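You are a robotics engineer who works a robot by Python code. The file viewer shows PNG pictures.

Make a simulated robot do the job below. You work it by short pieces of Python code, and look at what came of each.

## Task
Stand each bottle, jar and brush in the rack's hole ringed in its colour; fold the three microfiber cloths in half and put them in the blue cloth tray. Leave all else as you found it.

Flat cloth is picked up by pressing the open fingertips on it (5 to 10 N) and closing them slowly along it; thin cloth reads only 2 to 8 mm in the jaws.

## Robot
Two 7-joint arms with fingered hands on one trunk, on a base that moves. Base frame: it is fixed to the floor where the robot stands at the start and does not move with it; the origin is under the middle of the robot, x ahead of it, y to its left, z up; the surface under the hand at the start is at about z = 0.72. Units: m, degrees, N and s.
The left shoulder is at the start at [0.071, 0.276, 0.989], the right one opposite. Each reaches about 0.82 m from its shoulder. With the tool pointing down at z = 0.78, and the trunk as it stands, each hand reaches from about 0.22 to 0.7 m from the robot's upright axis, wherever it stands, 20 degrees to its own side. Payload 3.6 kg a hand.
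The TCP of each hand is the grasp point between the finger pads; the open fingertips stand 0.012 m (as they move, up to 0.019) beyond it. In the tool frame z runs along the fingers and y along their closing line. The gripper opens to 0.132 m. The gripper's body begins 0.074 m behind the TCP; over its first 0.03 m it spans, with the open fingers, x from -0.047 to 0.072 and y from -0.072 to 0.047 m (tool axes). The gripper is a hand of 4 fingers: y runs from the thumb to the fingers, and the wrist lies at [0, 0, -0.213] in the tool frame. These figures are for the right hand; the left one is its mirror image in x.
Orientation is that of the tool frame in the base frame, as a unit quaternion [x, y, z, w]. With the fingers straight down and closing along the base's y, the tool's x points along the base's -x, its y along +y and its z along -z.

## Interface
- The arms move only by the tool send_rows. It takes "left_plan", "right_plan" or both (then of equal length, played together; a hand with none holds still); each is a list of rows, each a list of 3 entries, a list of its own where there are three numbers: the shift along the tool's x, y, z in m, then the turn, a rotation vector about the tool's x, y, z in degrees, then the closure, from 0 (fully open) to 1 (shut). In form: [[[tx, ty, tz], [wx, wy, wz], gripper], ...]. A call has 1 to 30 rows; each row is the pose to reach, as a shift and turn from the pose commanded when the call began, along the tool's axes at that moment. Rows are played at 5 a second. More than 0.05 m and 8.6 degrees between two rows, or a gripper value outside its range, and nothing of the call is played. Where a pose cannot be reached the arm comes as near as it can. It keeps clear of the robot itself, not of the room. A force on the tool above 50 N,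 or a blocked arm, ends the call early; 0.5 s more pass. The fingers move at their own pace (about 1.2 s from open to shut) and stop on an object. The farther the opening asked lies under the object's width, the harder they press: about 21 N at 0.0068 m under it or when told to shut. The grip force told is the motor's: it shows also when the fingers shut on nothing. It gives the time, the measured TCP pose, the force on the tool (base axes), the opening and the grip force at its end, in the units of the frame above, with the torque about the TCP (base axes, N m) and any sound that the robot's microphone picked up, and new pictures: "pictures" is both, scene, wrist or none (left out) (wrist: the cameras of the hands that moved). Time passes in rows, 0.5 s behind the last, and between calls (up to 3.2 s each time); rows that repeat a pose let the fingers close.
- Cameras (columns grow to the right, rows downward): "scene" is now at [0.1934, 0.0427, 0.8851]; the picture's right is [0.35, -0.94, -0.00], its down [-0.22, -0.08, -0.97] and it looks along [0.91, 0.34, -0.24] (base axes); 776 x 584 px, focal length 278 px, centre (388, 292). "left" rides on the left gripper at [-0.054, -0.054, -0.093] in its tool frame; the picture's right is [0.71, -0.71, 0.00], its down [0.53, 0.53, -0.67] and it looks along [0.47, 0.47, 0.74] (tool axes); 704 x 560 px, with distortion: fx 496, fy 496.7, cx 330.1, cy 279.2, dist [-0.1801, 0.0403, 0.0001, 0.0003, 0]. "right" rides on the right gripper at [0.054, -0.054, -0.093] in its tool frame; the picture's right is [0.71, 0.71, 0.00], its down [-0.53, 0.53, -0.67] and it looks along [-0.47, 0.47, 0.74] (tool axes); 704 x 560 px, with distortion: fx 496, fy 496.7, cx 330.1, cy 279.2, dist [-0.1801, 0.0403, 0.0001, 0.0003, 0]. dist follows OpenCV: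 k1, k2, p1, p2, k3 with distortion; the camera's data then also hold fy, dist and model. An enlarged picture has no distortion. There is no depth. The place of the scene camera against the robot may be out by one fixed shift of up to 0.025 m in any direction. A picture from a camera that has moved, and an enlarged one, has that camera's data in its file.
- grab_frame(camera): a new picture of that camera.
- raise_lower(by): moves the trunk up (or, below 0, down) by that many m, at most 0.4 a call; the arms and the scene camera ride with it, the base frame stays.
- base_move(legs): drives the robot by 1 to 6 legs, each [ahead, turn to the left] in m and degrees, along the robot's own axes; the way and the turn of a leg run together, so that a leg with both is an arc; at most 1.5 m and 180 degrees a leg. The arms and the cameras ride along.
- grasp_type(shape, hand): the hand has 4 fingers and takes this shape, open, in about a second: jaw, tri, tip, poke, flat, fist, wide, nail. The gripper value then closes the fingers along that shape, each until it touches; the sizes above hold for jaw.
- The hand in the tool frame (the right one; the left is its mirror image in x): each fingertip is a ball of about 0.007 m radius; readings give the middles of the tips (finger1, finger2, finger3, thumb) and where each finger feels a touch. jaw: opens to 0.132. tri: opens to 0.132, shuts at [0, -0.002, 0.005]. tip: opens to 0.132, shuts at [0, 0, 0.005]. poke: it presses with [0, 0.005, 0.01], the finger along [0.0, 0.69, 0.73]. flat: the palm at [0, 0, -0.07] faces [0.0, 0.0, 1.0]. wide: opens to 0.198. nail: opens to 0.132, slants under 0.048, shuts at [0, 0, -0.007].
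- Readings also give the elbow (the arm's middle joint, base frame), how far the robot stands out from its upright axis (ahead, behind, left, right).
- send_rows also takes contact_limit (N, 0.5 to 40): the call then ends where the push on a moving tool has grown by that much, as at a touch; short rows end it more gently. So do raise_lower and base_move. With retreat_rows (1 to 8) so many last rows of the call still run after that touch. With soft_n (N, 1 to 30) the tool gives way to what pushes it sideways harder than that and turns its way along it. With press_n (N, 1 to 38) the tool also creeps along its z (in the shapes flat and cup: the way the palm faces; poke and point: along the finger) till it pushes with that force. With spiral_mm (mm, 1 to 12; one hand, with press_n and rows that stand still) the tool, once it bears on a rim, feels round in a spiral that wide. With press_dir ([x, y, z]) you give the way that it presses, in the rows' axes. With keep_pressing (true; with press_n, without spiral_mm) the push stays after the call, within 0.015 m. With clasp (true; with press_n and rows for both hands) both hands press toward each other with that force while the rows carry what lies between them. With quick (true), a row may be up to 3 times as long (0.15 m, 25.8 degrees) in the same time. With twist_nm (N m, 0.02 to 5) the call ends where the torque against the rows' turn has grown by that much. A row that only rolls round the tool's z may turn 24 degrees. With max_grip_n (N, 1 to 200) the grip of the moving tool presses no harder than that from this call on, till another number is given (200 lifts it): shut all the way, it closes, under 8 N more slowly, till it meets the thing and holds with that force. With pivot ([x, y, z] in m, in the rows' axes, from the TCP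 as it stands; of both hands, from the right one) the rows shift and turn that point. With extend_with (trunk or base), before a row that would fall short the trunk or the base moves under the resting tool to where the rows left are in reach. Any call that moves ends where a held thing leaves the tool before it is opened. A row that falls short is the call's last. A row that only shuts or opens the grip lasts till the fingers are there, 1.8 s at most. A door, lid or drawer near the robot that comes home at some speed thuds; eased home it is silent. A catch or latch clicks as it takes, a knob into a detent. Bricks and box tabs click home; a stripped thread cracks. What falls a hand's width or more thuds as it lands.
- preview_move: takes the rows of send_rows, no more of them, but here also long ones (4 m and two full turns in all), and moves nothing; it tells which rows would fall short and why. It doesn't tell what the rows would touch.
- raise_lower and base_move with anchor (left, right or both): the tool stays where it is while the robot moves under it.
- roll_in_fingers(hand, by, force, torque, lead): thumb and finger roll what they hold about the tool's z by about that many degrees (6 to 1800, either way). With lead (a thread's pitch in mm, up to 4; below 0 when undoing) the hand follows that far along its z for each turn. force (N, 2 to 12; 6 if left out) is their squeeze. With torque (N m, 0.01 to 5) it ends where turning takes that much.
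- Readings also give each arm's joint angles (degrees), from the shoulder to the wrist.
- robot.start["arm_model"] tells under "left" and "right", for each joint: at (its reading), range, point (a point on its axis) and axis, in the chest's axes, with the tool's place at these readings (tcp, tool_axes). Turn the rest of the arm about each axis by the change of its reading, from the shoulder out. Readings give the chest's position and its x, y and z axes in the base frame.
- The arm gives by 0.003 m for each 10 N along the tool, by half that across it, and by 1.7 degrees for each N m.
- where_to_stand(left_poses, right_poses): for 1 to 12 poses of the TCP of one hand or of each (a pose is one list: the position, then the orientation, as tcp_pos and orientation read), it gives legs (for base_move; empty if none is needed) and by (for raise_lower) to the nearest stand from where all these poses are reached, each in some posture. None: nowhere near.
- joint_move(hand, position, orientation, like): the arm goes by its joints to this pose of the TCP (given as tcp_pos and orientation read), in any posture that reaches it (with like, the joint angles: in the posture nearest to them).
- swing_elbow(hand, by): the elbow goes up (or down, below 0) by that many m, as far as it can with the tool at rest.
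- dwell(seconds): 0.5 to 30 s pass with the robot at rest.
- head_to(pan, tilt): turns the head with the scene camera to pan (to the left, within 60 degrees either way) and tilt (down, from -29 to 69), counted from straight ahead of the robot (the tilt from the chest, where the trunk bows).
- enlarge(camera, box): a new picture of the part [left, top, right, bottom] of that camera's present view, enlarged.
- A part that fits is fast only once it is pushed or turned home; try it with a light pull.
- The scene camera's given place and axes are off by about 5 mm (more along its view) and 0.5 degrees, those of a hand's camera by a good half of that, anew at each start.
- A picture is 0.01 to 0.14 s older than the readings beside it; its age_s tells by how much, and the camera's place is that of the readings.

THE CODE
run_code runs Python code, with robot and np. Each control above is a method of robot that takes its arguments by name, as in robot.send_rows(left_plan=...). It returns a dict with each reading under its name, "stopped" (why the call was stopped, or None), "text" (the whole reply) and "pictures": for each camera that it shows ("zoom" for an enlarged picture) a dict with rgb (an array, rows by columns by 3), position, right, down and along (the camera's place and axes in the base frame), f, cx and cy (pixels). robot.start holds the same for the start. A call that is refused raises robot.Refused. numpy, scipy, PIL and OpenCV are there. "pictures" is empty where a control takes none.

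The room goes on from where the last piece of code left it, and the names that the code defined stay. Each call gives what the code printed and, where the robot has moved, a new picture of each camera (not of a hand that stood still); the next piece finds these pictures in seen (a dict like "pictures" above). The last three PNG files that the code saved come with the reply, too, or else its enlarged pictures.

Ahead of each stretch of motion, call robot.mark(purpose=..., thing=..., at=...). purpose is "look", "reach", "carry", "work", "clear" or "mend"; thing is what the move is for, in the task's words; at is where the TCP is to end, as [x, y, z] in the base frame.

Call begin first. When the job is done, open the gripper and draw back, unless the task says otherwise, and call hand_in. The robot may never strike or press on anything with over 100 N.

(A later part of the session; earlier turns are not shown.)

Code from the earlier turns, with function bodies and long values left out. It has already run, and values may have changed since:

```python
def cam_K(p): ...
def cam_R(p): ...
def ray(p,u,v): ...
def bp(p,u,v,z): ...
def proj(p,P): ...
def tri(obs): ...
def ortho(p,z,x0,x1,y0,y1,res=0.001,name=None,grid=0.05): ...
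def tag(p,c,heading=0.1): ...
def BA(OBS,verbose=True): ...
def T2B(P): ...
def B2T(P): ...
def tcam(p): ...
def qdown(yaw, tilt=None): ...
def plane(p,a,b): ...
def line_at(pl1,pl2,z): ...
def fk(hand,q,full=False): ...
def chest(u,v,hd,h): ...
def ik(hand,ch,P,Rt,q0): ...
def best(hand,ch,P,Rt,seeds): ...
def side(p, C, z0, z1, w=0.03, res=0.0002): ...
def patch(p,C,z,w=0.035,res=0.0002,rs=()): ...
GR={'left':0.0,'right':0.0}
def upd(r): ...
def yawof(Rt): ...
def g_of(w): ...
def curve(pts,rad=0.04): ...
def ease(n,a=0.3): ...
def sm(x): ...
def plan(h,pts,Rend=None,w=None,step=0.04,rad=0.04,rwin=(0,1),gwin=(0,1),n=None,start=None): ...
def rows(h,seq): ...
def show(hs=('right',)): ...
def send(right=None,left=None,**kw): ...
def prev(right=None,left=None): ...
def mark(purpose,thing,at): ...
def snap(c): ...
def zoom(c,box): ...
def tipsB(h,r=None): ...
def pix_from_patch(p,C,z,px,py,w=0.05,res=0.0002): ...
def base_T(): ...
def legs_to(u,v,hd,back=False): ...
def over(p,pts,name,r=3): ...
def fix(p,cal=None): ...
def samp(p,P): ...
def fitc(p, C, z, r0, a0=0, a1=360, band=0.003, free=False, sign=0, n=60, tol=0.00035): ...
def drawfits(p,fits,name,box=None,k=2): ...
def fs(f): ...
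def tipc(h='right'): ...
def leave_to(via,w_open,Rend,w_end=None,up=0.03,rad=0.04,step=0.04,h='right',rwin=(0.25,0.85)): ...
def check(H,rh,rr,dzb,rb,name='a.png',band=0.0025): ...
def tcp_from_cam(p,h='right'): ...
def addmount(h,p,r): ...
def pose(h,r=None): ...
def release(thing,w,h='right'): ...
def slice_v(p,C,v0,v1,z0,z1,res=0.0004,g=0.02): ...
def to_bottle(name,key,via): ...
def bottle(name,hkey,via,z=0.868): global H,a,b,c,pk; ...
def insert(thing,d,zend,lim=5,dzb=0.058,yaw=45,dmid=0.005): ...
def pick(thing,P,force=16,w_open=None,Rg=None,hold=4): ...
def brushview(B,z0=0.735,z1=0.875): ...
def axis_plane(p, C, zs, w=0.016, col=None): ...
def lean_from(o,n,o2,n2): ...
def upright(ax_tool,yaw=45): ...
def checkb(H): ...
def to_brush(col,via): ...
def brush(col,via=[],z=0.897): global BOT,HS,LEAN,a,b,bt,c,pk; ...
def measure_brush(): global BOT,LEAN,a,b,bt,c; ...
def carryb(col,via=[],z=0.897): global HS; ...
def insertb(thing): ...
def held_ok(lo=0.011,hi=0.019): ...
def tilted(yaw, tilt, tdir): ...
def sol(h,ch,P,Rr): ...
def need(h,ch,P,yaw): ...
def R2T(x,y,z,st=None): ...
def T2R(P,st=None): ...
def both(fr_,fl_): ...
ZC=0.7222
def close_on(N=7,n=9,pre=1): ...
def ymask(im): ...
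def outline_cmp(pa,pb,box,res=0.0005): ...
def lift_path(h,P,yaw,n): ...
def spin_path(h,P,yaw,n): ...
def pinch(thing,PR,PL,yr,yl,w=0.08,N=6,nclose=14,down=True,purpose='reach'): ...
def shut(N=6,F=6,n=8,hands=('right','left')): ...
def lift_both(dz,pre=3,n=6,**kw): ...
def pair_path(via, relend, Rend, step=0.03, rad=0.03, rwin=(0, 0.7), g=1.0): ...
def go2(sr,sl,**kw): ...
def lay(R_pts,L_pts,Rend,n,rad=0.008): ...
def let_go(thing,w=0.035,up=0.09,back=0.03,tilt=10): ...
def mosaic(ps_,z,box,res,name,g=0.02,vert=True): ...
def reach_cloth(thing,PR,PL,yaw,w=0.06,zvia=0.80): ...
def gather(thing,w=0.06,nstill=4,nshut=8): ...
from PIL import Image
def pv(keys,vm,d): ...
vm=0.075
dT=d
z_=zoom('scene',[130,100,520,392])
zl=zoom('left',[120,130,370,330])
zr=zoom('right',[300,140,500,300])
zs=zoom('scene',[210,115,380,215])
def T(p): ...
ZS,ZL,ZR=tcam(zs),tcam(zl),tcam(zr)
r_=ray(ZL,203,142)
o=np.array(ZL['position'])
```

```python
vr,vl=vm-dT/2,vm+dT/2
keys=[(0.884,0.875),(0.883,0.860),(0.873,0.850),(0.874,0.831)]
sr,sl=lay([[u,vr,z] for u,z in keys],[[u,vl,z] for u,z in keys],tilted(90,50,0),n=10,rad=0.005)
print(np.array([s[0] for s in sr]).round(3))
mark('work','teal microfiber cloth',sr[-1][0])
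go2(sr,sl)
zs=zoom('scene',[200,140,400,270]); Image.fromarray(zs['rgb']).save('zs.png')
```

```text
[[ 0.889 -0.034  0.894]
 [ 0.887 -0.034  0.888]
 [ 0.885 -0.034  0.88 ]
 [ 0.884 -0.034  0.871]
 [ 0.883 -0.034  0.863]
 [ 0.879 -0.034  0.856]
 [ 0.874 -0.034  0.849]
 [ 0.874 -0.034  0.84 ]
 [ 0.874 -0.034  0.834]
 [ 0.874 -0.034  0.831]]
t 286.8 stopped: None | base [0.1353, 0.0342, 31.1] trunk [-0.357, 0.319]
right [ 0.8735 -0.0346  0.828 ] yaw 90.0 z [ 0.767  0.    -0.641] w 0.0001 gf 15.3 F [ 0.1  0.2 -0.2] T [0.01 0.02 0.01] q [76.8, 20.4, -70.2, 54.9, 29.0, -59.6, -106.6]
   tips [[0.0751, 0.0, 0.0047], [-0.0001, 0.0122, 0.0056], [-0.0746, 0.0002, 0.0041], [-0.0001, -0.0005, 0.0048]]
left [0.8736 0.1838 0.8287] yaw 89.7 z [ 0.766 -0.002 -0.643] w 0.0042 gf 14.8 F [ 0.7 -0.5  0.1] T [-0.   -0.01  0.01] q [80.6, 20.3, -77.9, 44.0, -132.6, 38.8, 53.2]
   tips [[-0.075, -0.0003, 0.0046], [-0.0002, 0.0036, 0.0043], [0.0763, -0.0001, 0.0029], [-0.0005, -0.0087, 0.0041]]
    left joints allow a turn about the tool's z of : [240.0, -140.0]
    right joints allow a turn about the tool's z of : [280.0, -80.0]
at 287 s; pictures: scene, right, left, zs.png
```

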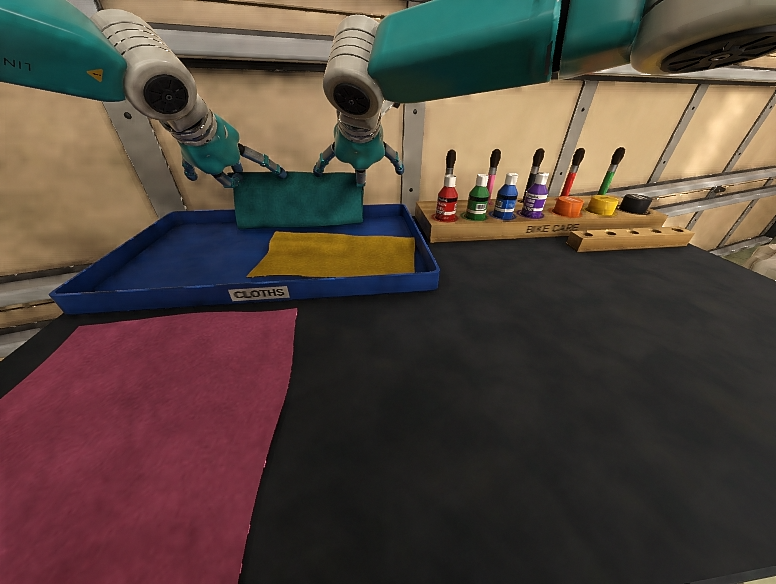

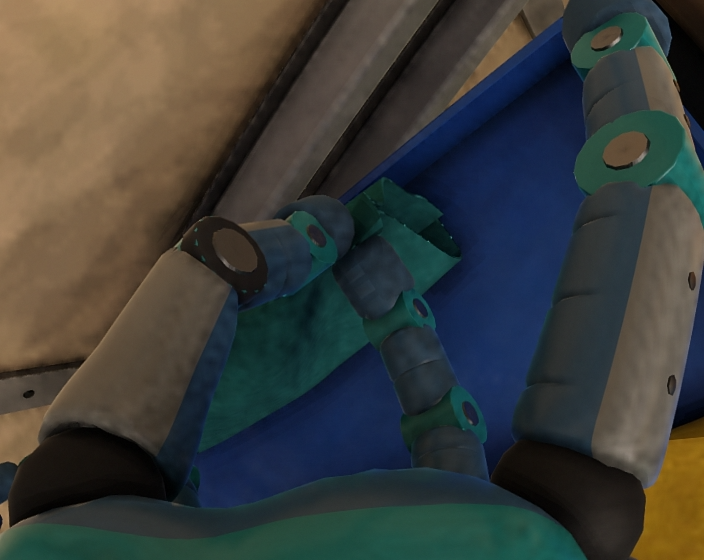

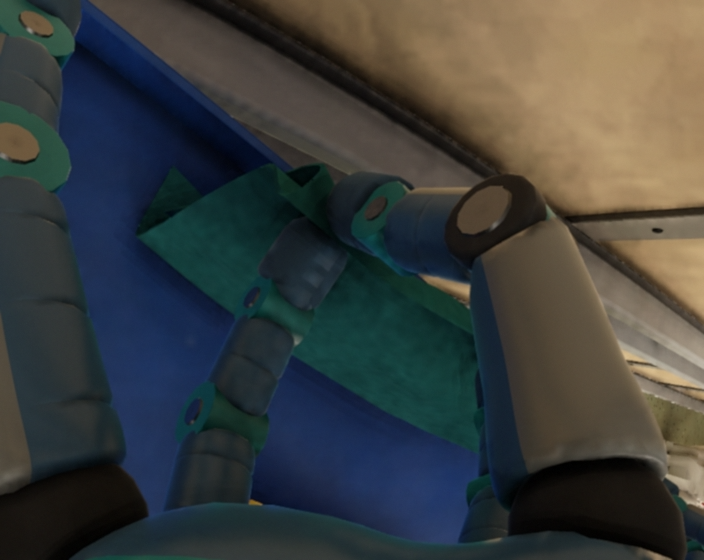

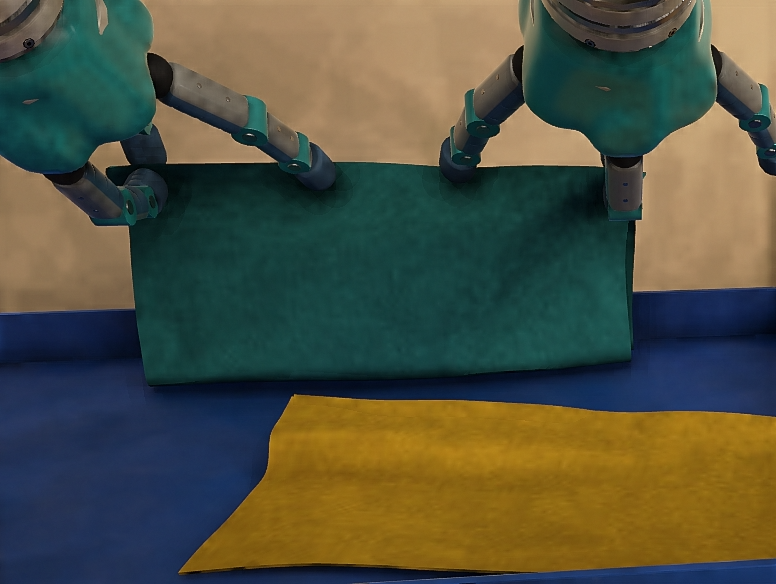

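```python
keys=[(0.862,0.817),(0.822,0.778),(0.795,0.755)]
sr,sl=lay([[u,vr,z] for u,z in keys],[[u,vl,z] for u,z in keys],tilted(90,25,0),n=12,rad=0.008)
mark('work','teal microfiber cloth',sr[-1][0])
go2(sr,sl)
zs=zoom('scene',[200,150,420,300]); Image.fromarray(zs['rgb']).save('zs.png')
```

```text
t 290.1 stopped: None | base [0.1353, 0.0342, 31.1] trunk [-0.357, 0.319]
right [ 0.7953 -0.0343  0.7582] yaw 90.0 z [ 0.422  0.004 -0.907] w 0.0001 gf 15.1 F [ 0.7  0.4 -0.3] T [-0.03 -0.02  0.  ] q [73.0, 18.8, -65.7, 54.9, 49.4, -70.3, -118.7]
   tips [[0.0751, 0.0, 0.0047], [-0.0001, 0.0122, 0.0056], [-0.0746, 0.0002, 0.0041], [0.0001, -0.0002, 0.0049]]
left [0.7963 0.1854 0.7561] yaw 89.9 z [ 0.423 -0.002 -0.906] w 0.0041 gf 14.7 F [-0.3 -0.1  0. ] T [ 0.   -0.02  0.  ] q [77.9, 20.0, -75.7, 44.7, -112.5, 56.3, 37.6]
   tips [[-0.075, -0.0003, 0.0046], [-0.0002, 0.0036, 0.0043], [0.0763, -0.0001, 0.0029], [0.0011, -0.0079, 0.0042]]
    left joints allow a turn about the tool's z of : [210.0, -140.0]
    right joints allow a turn about the tool's z of : [320.0, -60.0]
at 290 s; pictures: scene, right, left, zs.png
```

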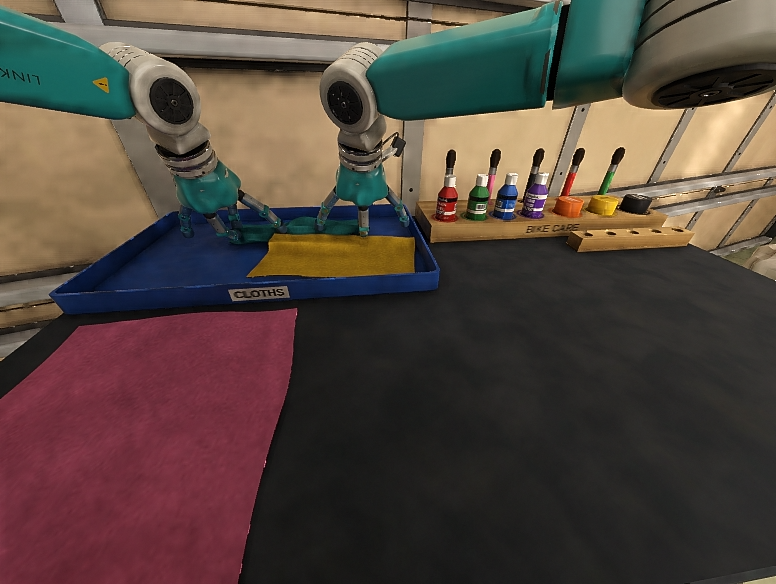

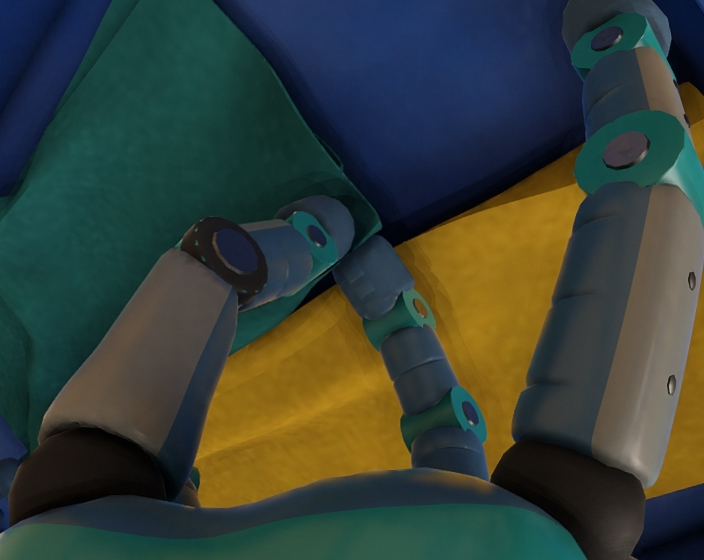

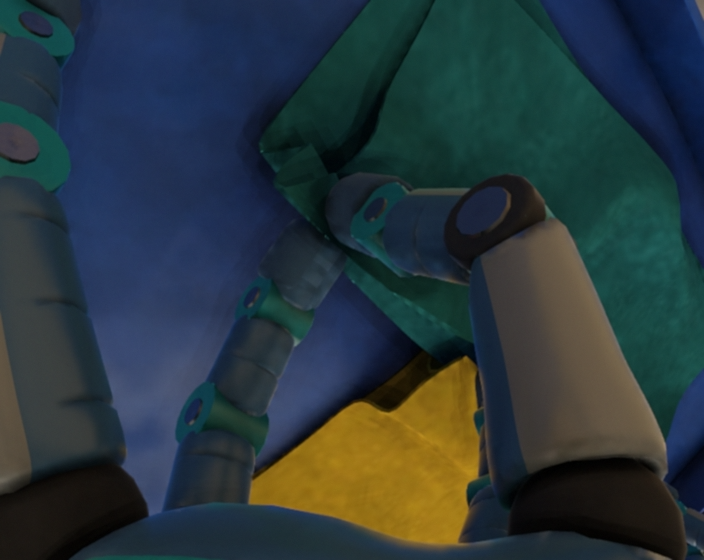

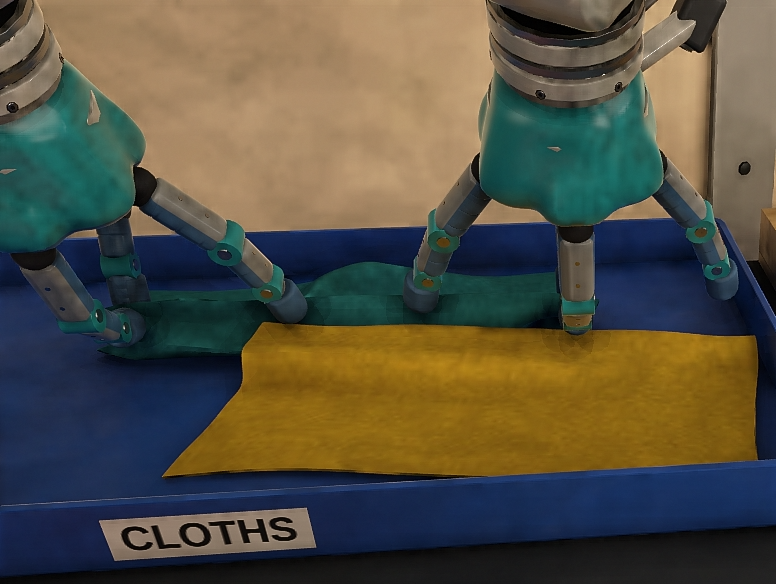

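```python
PL_=tcam(snap('left')); PR_=tcam(snap('right'))
zs=zoom('scene',[215,195,335,275]); Image.fromarray(zs['rgb']).save('zs.png')
ortho(PL_,0.729,0.70,0.94,0.0,0.30,0.0004,'ol.png',0.02)
ortho(PR_,0.729,0.70,0.94,-0.12,0.18,0.0004,'or.png',0.02)
```

```text
at 290 s; pictures: zs.png, ol.png, or.png
```

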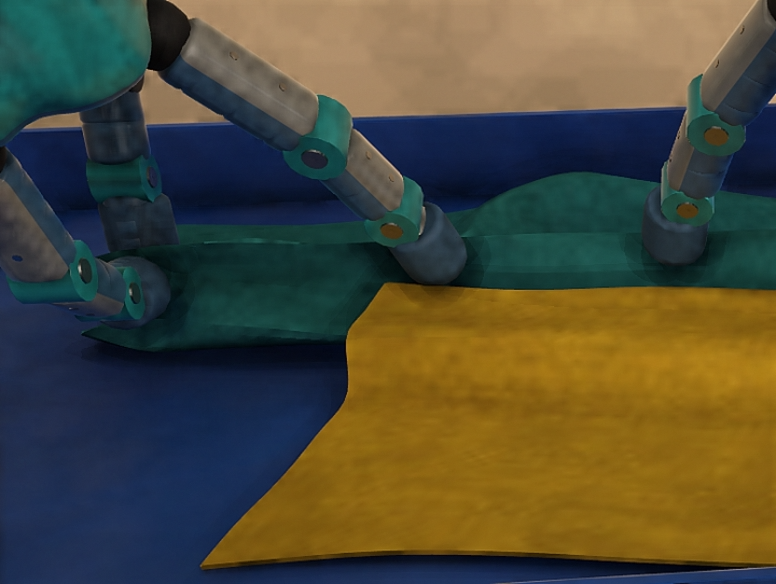

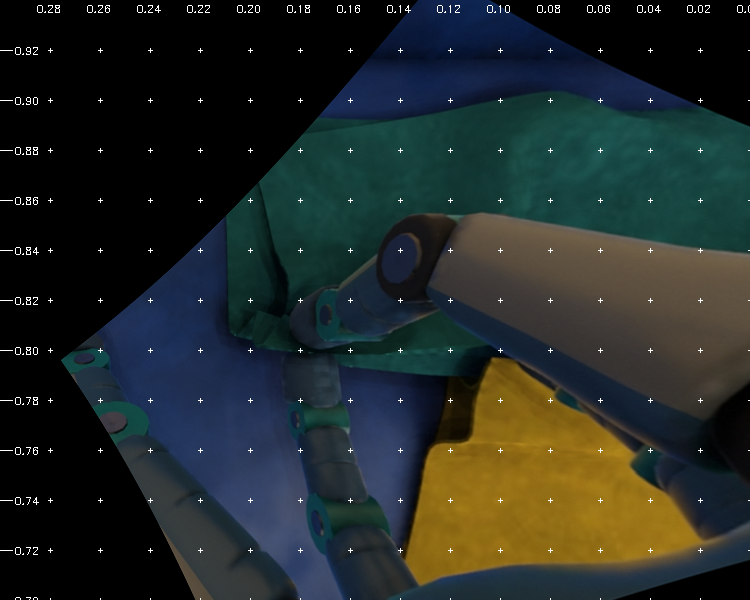

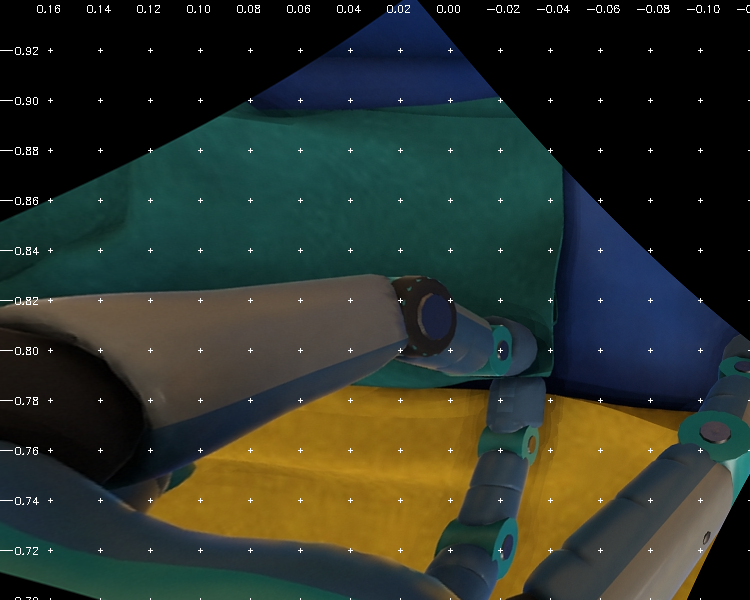

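```python
ZS=tcam(zs)
print('yellow corner',tri([(ZS,385,283),(PL_,467,356)]))
print('yellow step',tri([(ZS,347,398),(PL_,357,401)]))
print('teal lower corner',tri([(ZS,82,335),(PL_,260,150)]))
print('hump',tri([(ZS,575,172),(PL_,672,172)]))
zl=zoom('left',[230,280,510,500]); Image.fromarray(zl['rgb']).save('zl.png')
zl2=zoom('left',[230,0,510,240]); Image.fromarray(zl2['rgb']).save('zl2.png')
zr=zoom('right',[0,0,420,400]); Image.fromarray(zr['rgb']).save('zr.png')
```

```text
yellow corner (array([0.79797761, 0.12035215, 0.74465897]), [array([ 2.6, -3.4]), array([-3.6, -1. ])])
yellow step (array([0.76109749, 0.12681943, 0.72789535]), [array([ 0.9, -0.8]), array([-0.9, -0.2])])
teal lower corner (array([0.80594829, 0.20690247, 0.72914627]), [array([ 1.4, -0.6]), array([-1.5, -0.3])])
hump (array([0.90182357, 0.08461381, 0.73426655]), [array([-1.8,  4.7]), array([4.4, 0.9])])
at 290 s; pictures: zl.png, zl2.png, zr.png
```

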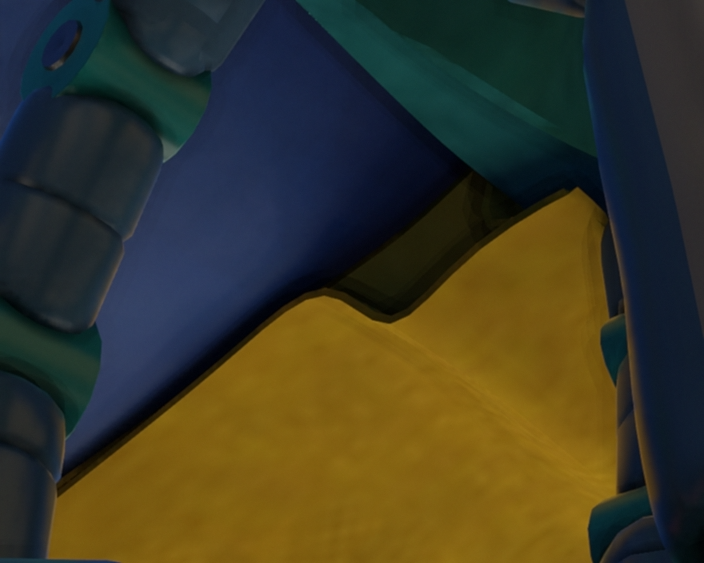

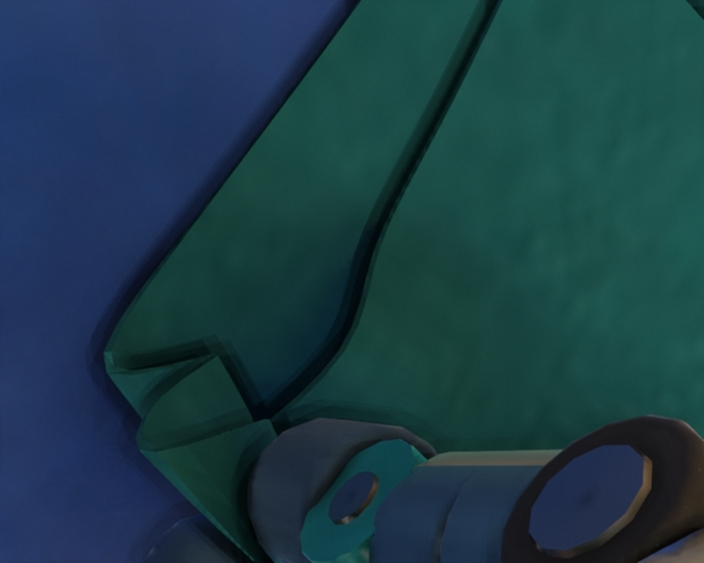

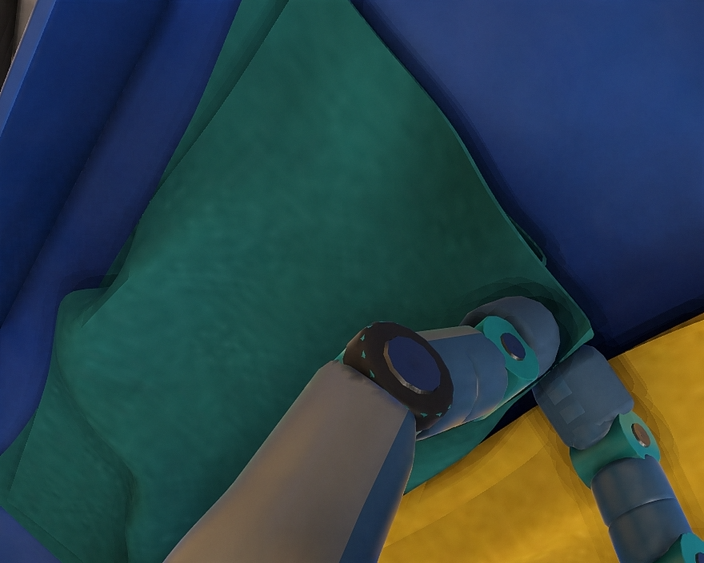

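```python
let_go('teal microfiber cloth',w=0.035,up=0.10,back=0.05,tilt=10)
zs=zoom('scene',[200,170,440,310]); Image.fromarray(zs['rgb']).save('zs.png')
```

```text
t 293.2 stopped: None | base [0.1353, 0.0341, 31.1] trunk [-0.357, 0.319]
right [ 0.7438 -0.033   0.8566] yaw -269.8 z [ 0.169 -0.006 -0.986] w 0.036 gf 0.2 F [-0.6  0.6  1. ] T [0.   0.01 0.  ] q [80.5, 23.0, -57.7, 62.1, 65.5, -91.9, -121.4]
   tips [[0.0961, 0.0002, -0.0084], [-0.0004, 0.0245, 0.0049], [-0.0953, -0.0003, -0.0077], [-0.0002, -0.0249, 0.0049]]
left [0.7465 0.1833 0.8564] yaw -269.8 z [ 0.176  0.    -0.984] w 0.0345 gf 0.1 F [0.6 0.1 0.1] T [-0.01  0.02 -0.01] q [86.6, 26.9, -71.5, 54.3, -99.3, 80.0, 36.9]
   tips [[-0.0909, 0.0002, -0.0052], [-0.0002, 0.025, 0.0048], [0.0963, 0.0002, -0.0089], [0.0002, -0.0241, 0.0055]]
    left joints allow a turn about the tool's z of : [200.0, -140.0]
    right joints allow a turn about the tool's z of : [320.0, -50.0]
at 293 s; pictures: scene, right, left, zs.png
```

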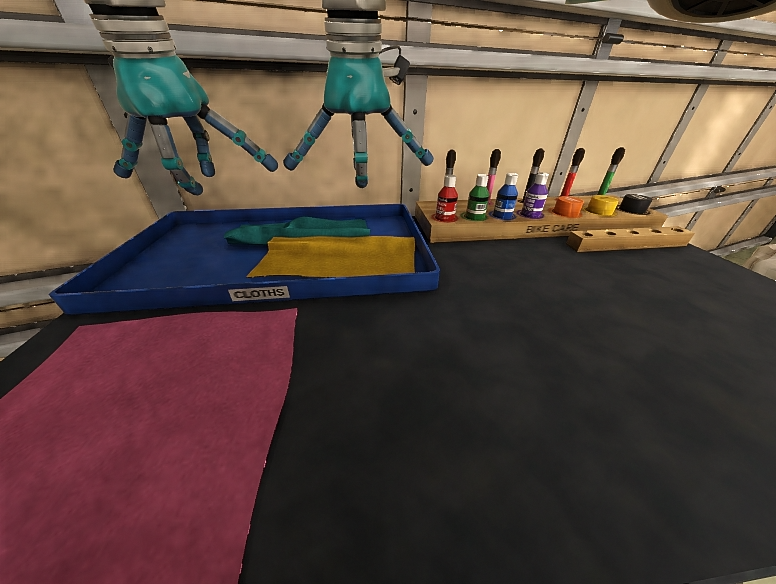

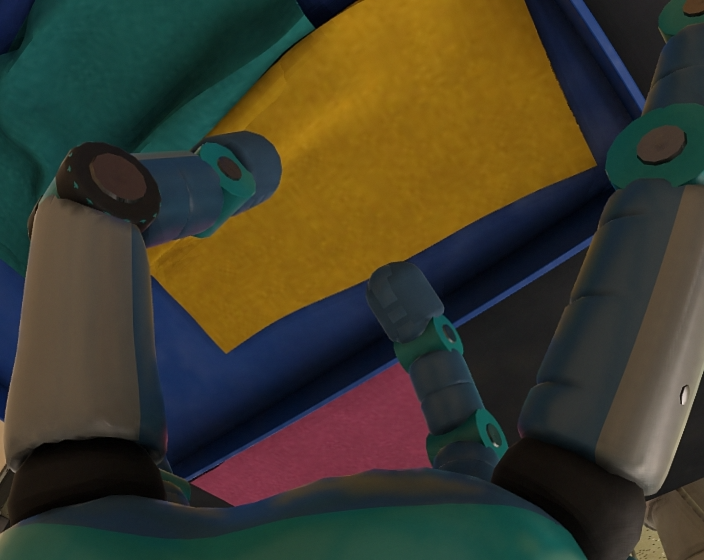

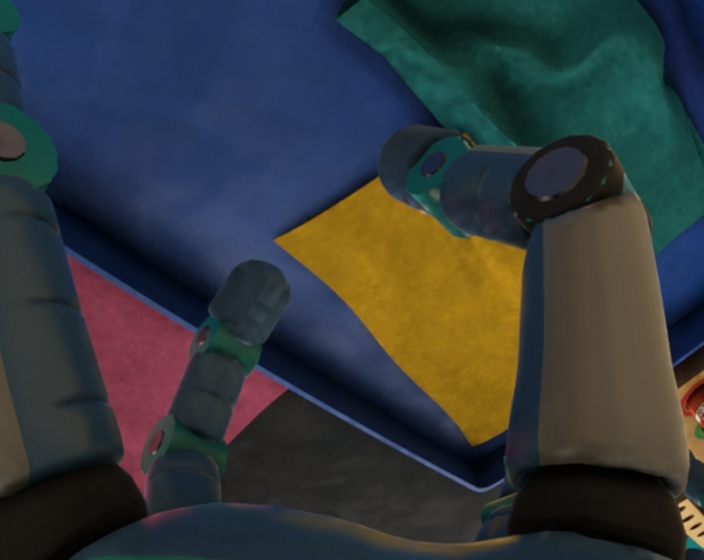

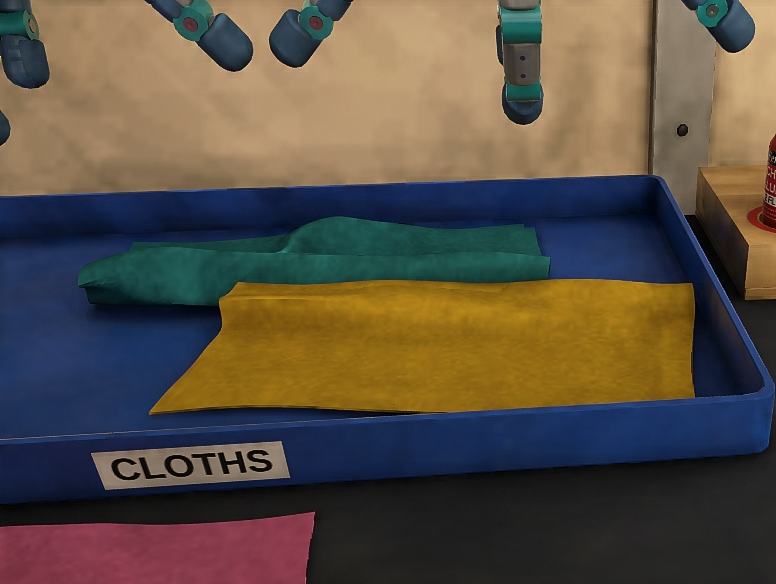

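```python
PL_=tcam(snap('left')); PR_=tcam(snap('right')); PS_=tcam(snap('scene'))
a=ortho(PL_,0.731,0.62,0.94,-0.14,0.26,0.0006,'ol.png',0.02)
b=ortho(PR_,0.731,0.62,0.94,-0.14,0.26,0.0006,'or.png',0.02)
c=ortho(PS_,ZC,0.32,0.66,0.0,0.36,0.0005,'os.png',0.02)
```

```text
at 293 s; pictures: ol.png, or.png, os.png
```

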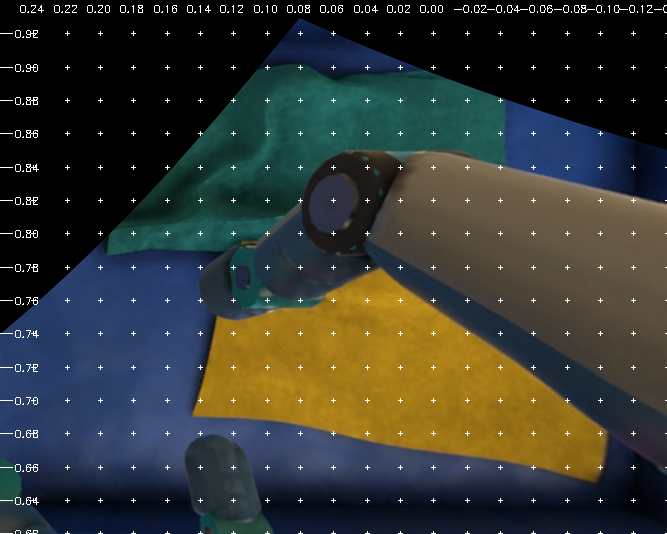

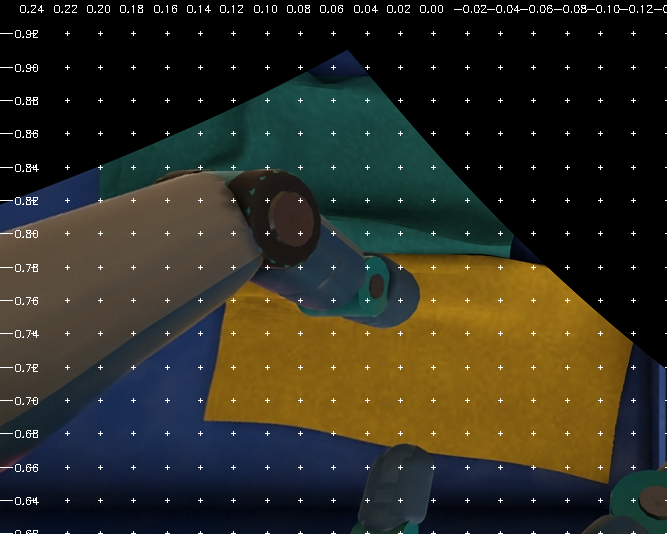

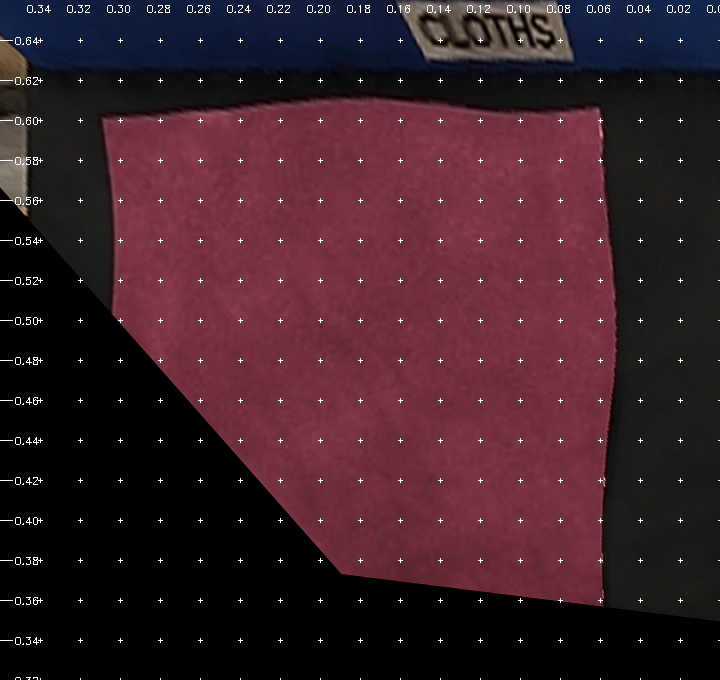

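```python
zs=zoom('scene',[215,195,385,265]); Image.fromarray(zs['rgb']).save('zs.png')
zl=zoom('left',[320,0,704,290]); Image.fromarray(zl['rgb']).save('zl.png')
zr=zoom('right',[0,0,360,280]); Image.fromarray(zr['rgb']).save('zr.png')
dP=0.219
def pv2(keys):
    sr=[(np.array([u,v-dP/2,z]),tilted(90,t,0),1.0) for u,v,z,t in keys]
    sl=[(np.array([u,v+dP/2,z]),tilted(90,t,0),1.0) for u,v,z,t in keys]
    return robot.preview_move(right_plan=rows('right',sr),left_plan=rows('left',sl))['text']
for t0,t1 in ((10,20),(20,30)):
    keys=[(0.65,0.11,0.85,7),(0.55,0.15,0.83,3),(0.466,0.1785,0.79,0),(0.466,0.1785,0.73,0),(0.466,0.1785,0.80,0),(0.466,0.1785,0.895,0),(0.56,0.2,0.895,t0/2),(0.64,0.215,0.895,t0),(0.64,0.215,0.85,t0),(0.70,0.215,0.80,(t0+t1)/2),(0.755,0.215,0.752,t1),(0.745,0.215,0.80,t1)]
    print(t0,t1,pv2(keys)[:600].replace('\n',' | '))
```

```text
10 20 right hand would fall short: row 11, 12 (row 11: the arm would meet the robot's body; short by 0.044 m and 4.0 degrees; the last pose is in reach with the trunk moved by -0.05 m; with extend_with the robot looks for a place from which the rows are in reach) | left fingertips at the last pose, as now bent (base frame): [[0.52, 0.675, 0.804], [0.537, 0.583, 0.786], [0.592, 0.502, 0.807], [0.58, 0.601, 0.802]] | right fingertips at the last pose, as now bent (base frame): [[0.681, 0.301, 0.809], [0.627, 0.382, 0.788], [0.608, 0.477, 0.809], [0.67, 0.4, 0.805]]
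20 30 right hand would fall short: row 11 (row 11: the arm would meet the robot's body; short by 0.005 m and 0.0 degrees; another posture of the arm reaches the last pose; with extend_with the robot looks for a place from which the rows are in reach) | left fingertips at the last pose, as now bent (base frame): [[0.519, 0.674, 0.803], [0.54, 0.584, 0.782], [0.591, 0.502, 0.806], [0.579, 0.601, 0.806]] | right fingertips at the last pose, as now bent (base frame): [[0.68, 0.3, 0.809], [0.629, 0.383, 0.784], [0.606, 0.476, 0.808], [0.669, 0.4, 0.809]]
at 293 s; pictures: scene, zs.png, zl.png, zr.png
```

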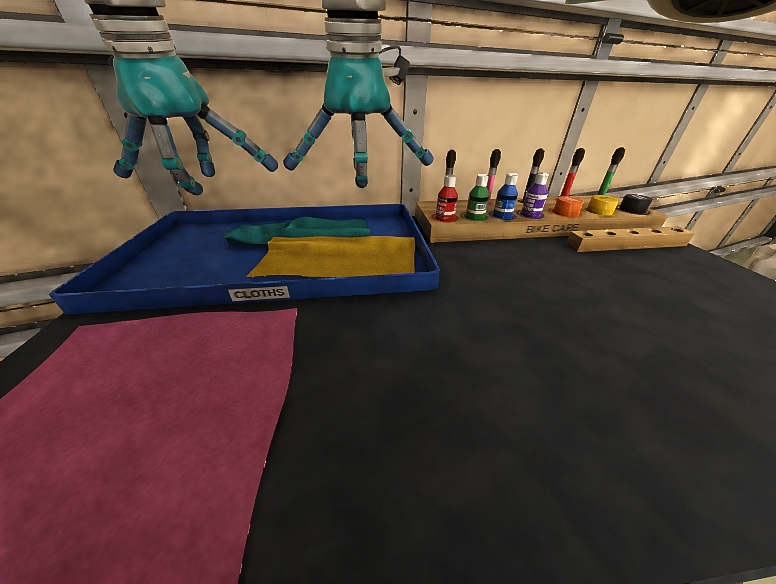

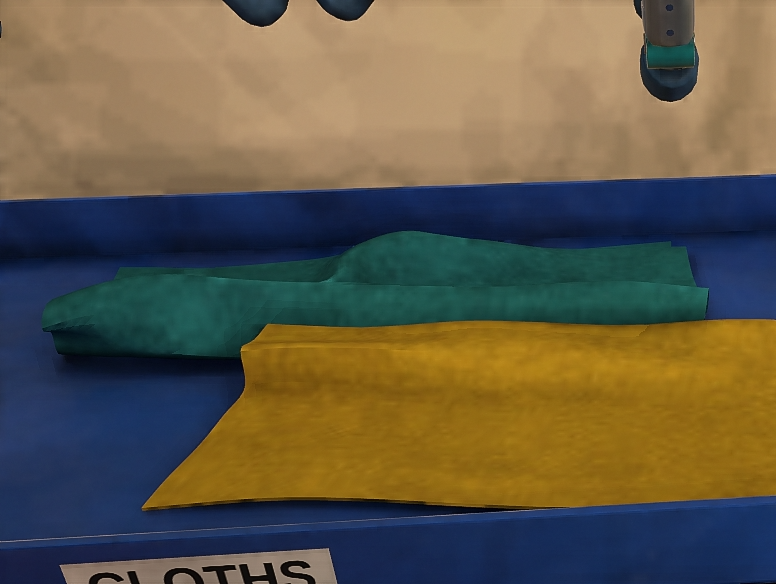

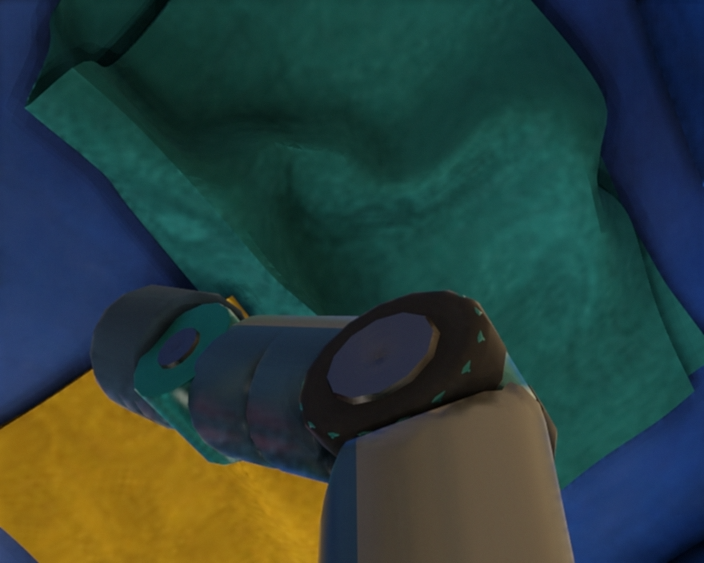

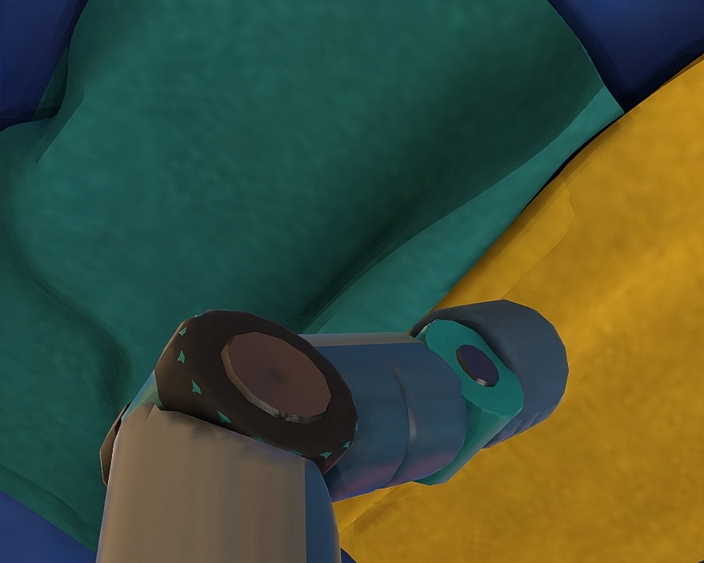

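```python
mark('reach','pink microfiber cloth',[0.468,0.069,0.735])
upd(robot.base_move(legs=[[0,10]])); show(('right','left')); print(base_T())
for t0,t1 in ((10,20),(20,30)):
    keys=[(0.65,0.19,0.85,7),(0.55,0.18,0.83,3),(0.466,0.1785,0.79,0),(0.466,0.1785,0.73,0),(0.466,0.1785,0.80,0),(0.466,0.1785,0.895,0),(0.56,0.2,0.895,t0/2),(0.64,0.215,0.895,t0),(0.64,0.215,0.85,t0),(0.70,0.215,0.80,(t0+t1)/2),(0.755,0.215,0.752,t1),(0.745,0.215,0.80,t1)]
    print(t0,t1,pv2(keys)[:400].replace('\n',' | '))
PS_=tcam(snap('scene')); c=ortho(PS_,ZC,0.32,0.66,0.0,0.36,0.0005,'os.png',0.02)
```

```text
t 294.8 stopped: None | base [0.1435, 0.0272, 41.4] trunk [-0.357, 0.319]
right [0.7388 0.0647 0.8586] yaw -259.8 z [ 0.169  0.025 -0.985] w 0.036 gf 0.0 F [ 0.5  0.3 -0.4] T [0.   0.03 0.02] q [80.5, 23.0, -57.7, 62.1, 65.4, -91.9, -121.4]
   tips [[0.0961, 0.0002, -0.0084], [-0.0004, 0.0245, 0.0049], [-0.0953, -0.0003, -0.0077], [-0.0002, -0.0249, 0.0049]]
left [0.7033 0.2784 0.8553] yaw -259.6 z [ 0.172  0.032 -0.985] w 0.0345 gf 0.1 F [ 0.1  0.1 -0.5] T [ 0.01 -0.01  0.  ] q [86.6, 26.9, -71.5, 54.1, -99.3, 79.9, 36.8]
   tips [[-0.0909, 0.0002, -0.0052], [-0.0002, 0.025, 0.0048], [0.096, 0.0002, -0.01], [0.0002, -0.0241, 0.0055]]
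(np.float64(0.14266595443728622), np.float64(-0.03128123150545981), 18.299999999999997)
10 20 every row is in reach | left fingertips at the last pose, as now bent (base frame): [[0.52, 0.674, 0.804], [0.537, 0.582, 0.786], [0.592, 0.501, 0.808], [0.58, 0.6, 0.803]] | right fingertips at the last pose, as now bent (base frame): [[0.68, 0.3, 0.808], [0.625, 0.381, 0.786], [0.605, 0.476, 0.806], [0.668, 0.399, 0.803]]
20 30 every row is in reach | left fingertips at the last pose, as now bent (base frame): [[0.519, 0.674, 0.803], [0.54, 0.583, 0.782], [0.59, 0.501, 0.808], [0.579, 0.6, 0.807]] | right fingertips at the last pose, as now bent (base frame): [[0.679, 0.299, 0.807], [0.628, 0.382, 0.782], [0.604, 0.475, 0.806], [0.667, 0.399, 0.807]]
at 295 s; pictures: scene, right, left, os.png
```

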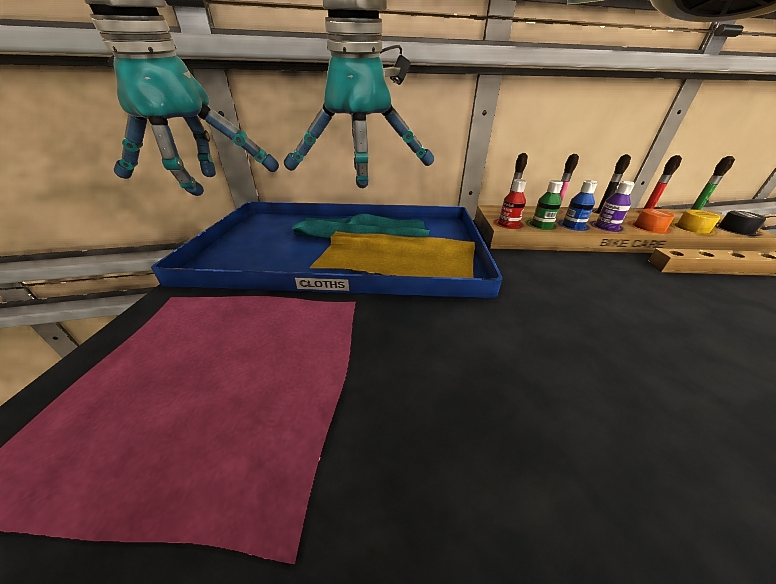

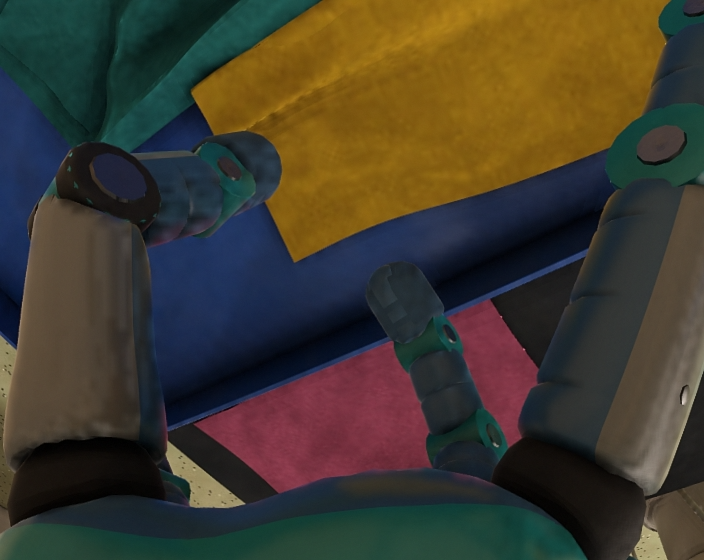

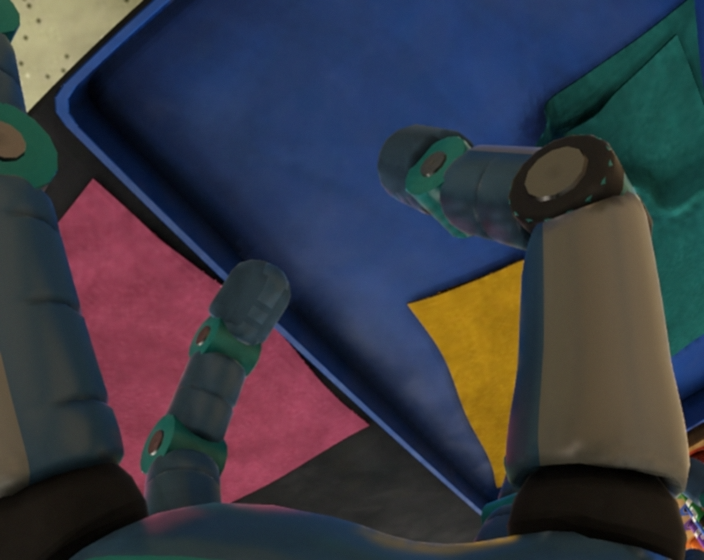

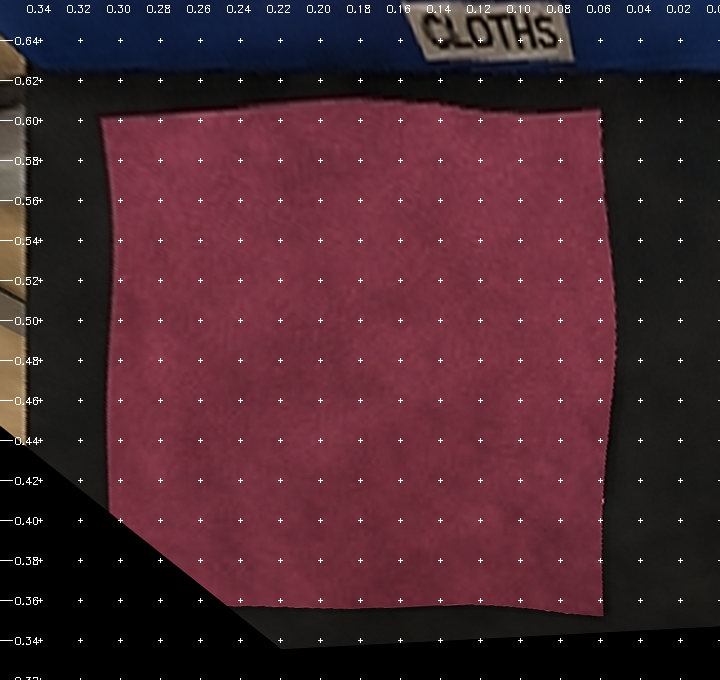

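```python
PRp,PLp=(0.469,0.070),(0.466,0.289)
reach_cloth('pink microfiber cloth',PRp,PLp,90.8,w=0.06,zvia=0.80)
```

```text
t 297.4 stopped: None | base [0.1435, 0.0272, 41.5] trunk [-0.357, 0.319]
right [0.4698 0.0706 0.7341] yaw -269.3 z [ 0.002 -0.003 -1.   ] w 0.06 gf 0.1 F [ 0.8 -0.9  0.2] T [-0.01 -0.03  0.01] q [65.6, 18.3, -73.5, 101.3, 63.7, -92.4, -69.9]
   tips [[0.0961, 0.0002, -0.0084], [-0.0001, 0.0374, 0.0051], [-0.0953, -0.0003, -0.0077], [0.0, -0.0371, 0.0051]]
left [0.4641 0.2882 0.7364] yaw -269.1 z [ 0.003  0.005 -1.   ] w 0.0588 gf 0.0 F [ 0.2 -0.6 -0.9] T [ 0.02  0.01 -0.01] q [65.7, 52.6, -77.7, 110.8, -107.6, 77.4, 55.8]
   tips [[-0.0909, 0.0002, -0.0052], [0.0, 0.0369, 0.0065], [0.096, 0.0002, -0.01], [-0.0014, -0.0369, 0.0055]]
    left joints allow a turn about the tool's z of : [230.0, -120.0]
    right joints allow a turn about the tool's z of : [260.0, -110.0]
at 297 s; pictures: scene, right, left
```

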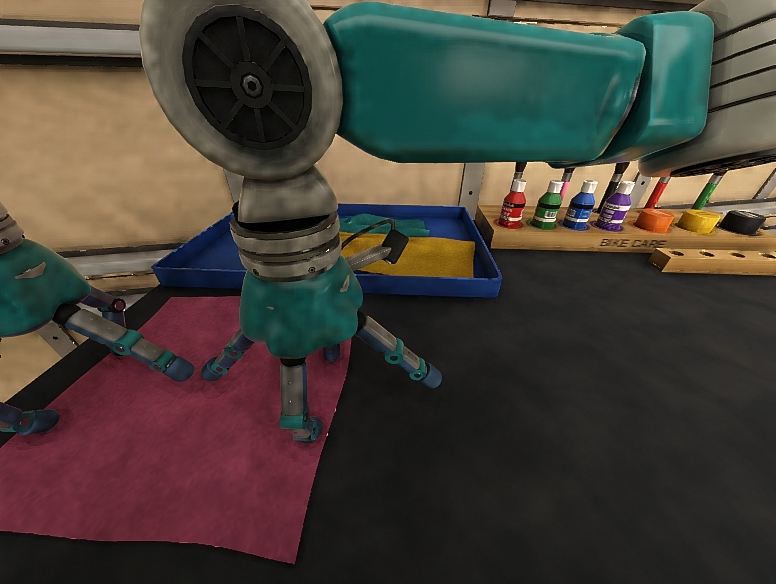

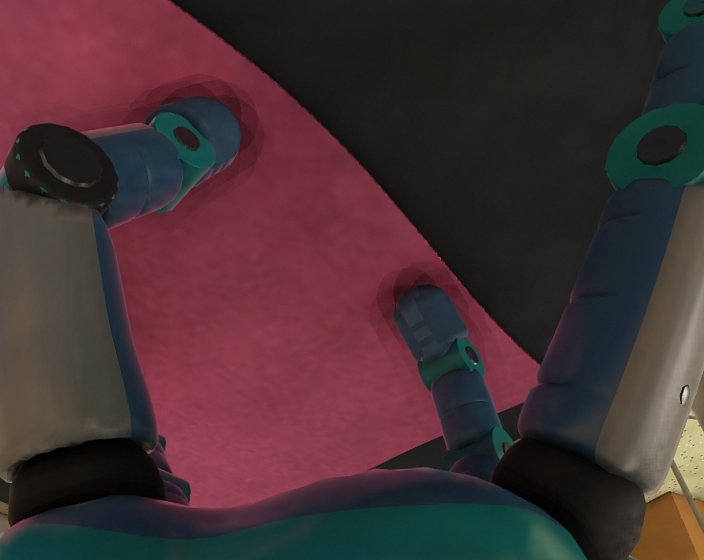

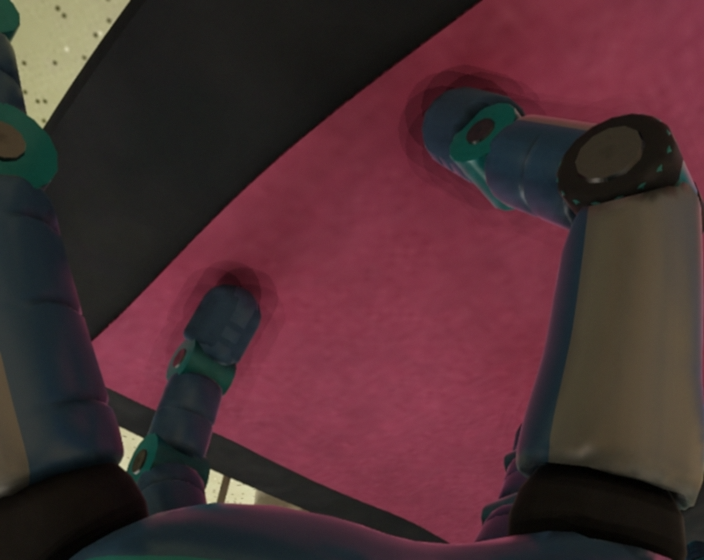

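```python
mark('work','pink microfiber cloth',[PRp[0],PRp[1],0.733])
pl_=[[[0,0,0],[0,0,0],g_of(0.06)]]*5+[[[0,0,0],[0,0,0],1.0]]*10
upd(robot.send_rows(right_plan=pl_,left_plan=pl_,press_n=6,max_grip_n=6)); GR['right']=GR['left']=1.0; show(('right','left'))
```

```text
t 300.9 stopped: None | base [0.1435, 0.0272, 41.5] trunk [-0.357, 0.319]
right [0.4726 0.0698 0.7316] yaw -269.4 z [ 0.006 -0.002 -1.   ] w 0.0283 gf 5.7 F [ 4.7 -0.3  4.6] T [ 0.   -0.12 -0.01] q [65.5, 18.3, -73.7, 101.1, 63.1, -92.1, -70.0]
   tips [[0.0759, -0.0001, 0.0042], [-0.0004, 0.0157, 0.0022], [-0.079, -0.0003, 0.0029], [0.0, -0.0175, 0.0026]]
left [0.4653 0.2875 0.7329] yaw -269.1 z [ 0.004  0.002 -1.   ] w 0.0332 gf 6.3 F [0.1 0.3 5. ] T [-0.09 -0.04 -0.04] q [65.4, 52.3, -77.8, 110.3, -108.0, 77.1, 55.6]
   tips [[-0.0827, 0.0002, 0.0006], [0.0001, 0.021, 0.0018], [0.0765, 0.0, 0.003], [-0.0005, -0.0142, 0.0033]]
    left_mean force : [-0.42, 0.23, 5.14]
    right_mean force : [1.43, -0.22, 5.42]
    left joints allow a turn about the tool's z of : [230.0, -120.0]
    right joints allow a turn about the tool's z of : [260.0, -110.0]
at 301 s; pictures: scene, right, left
```

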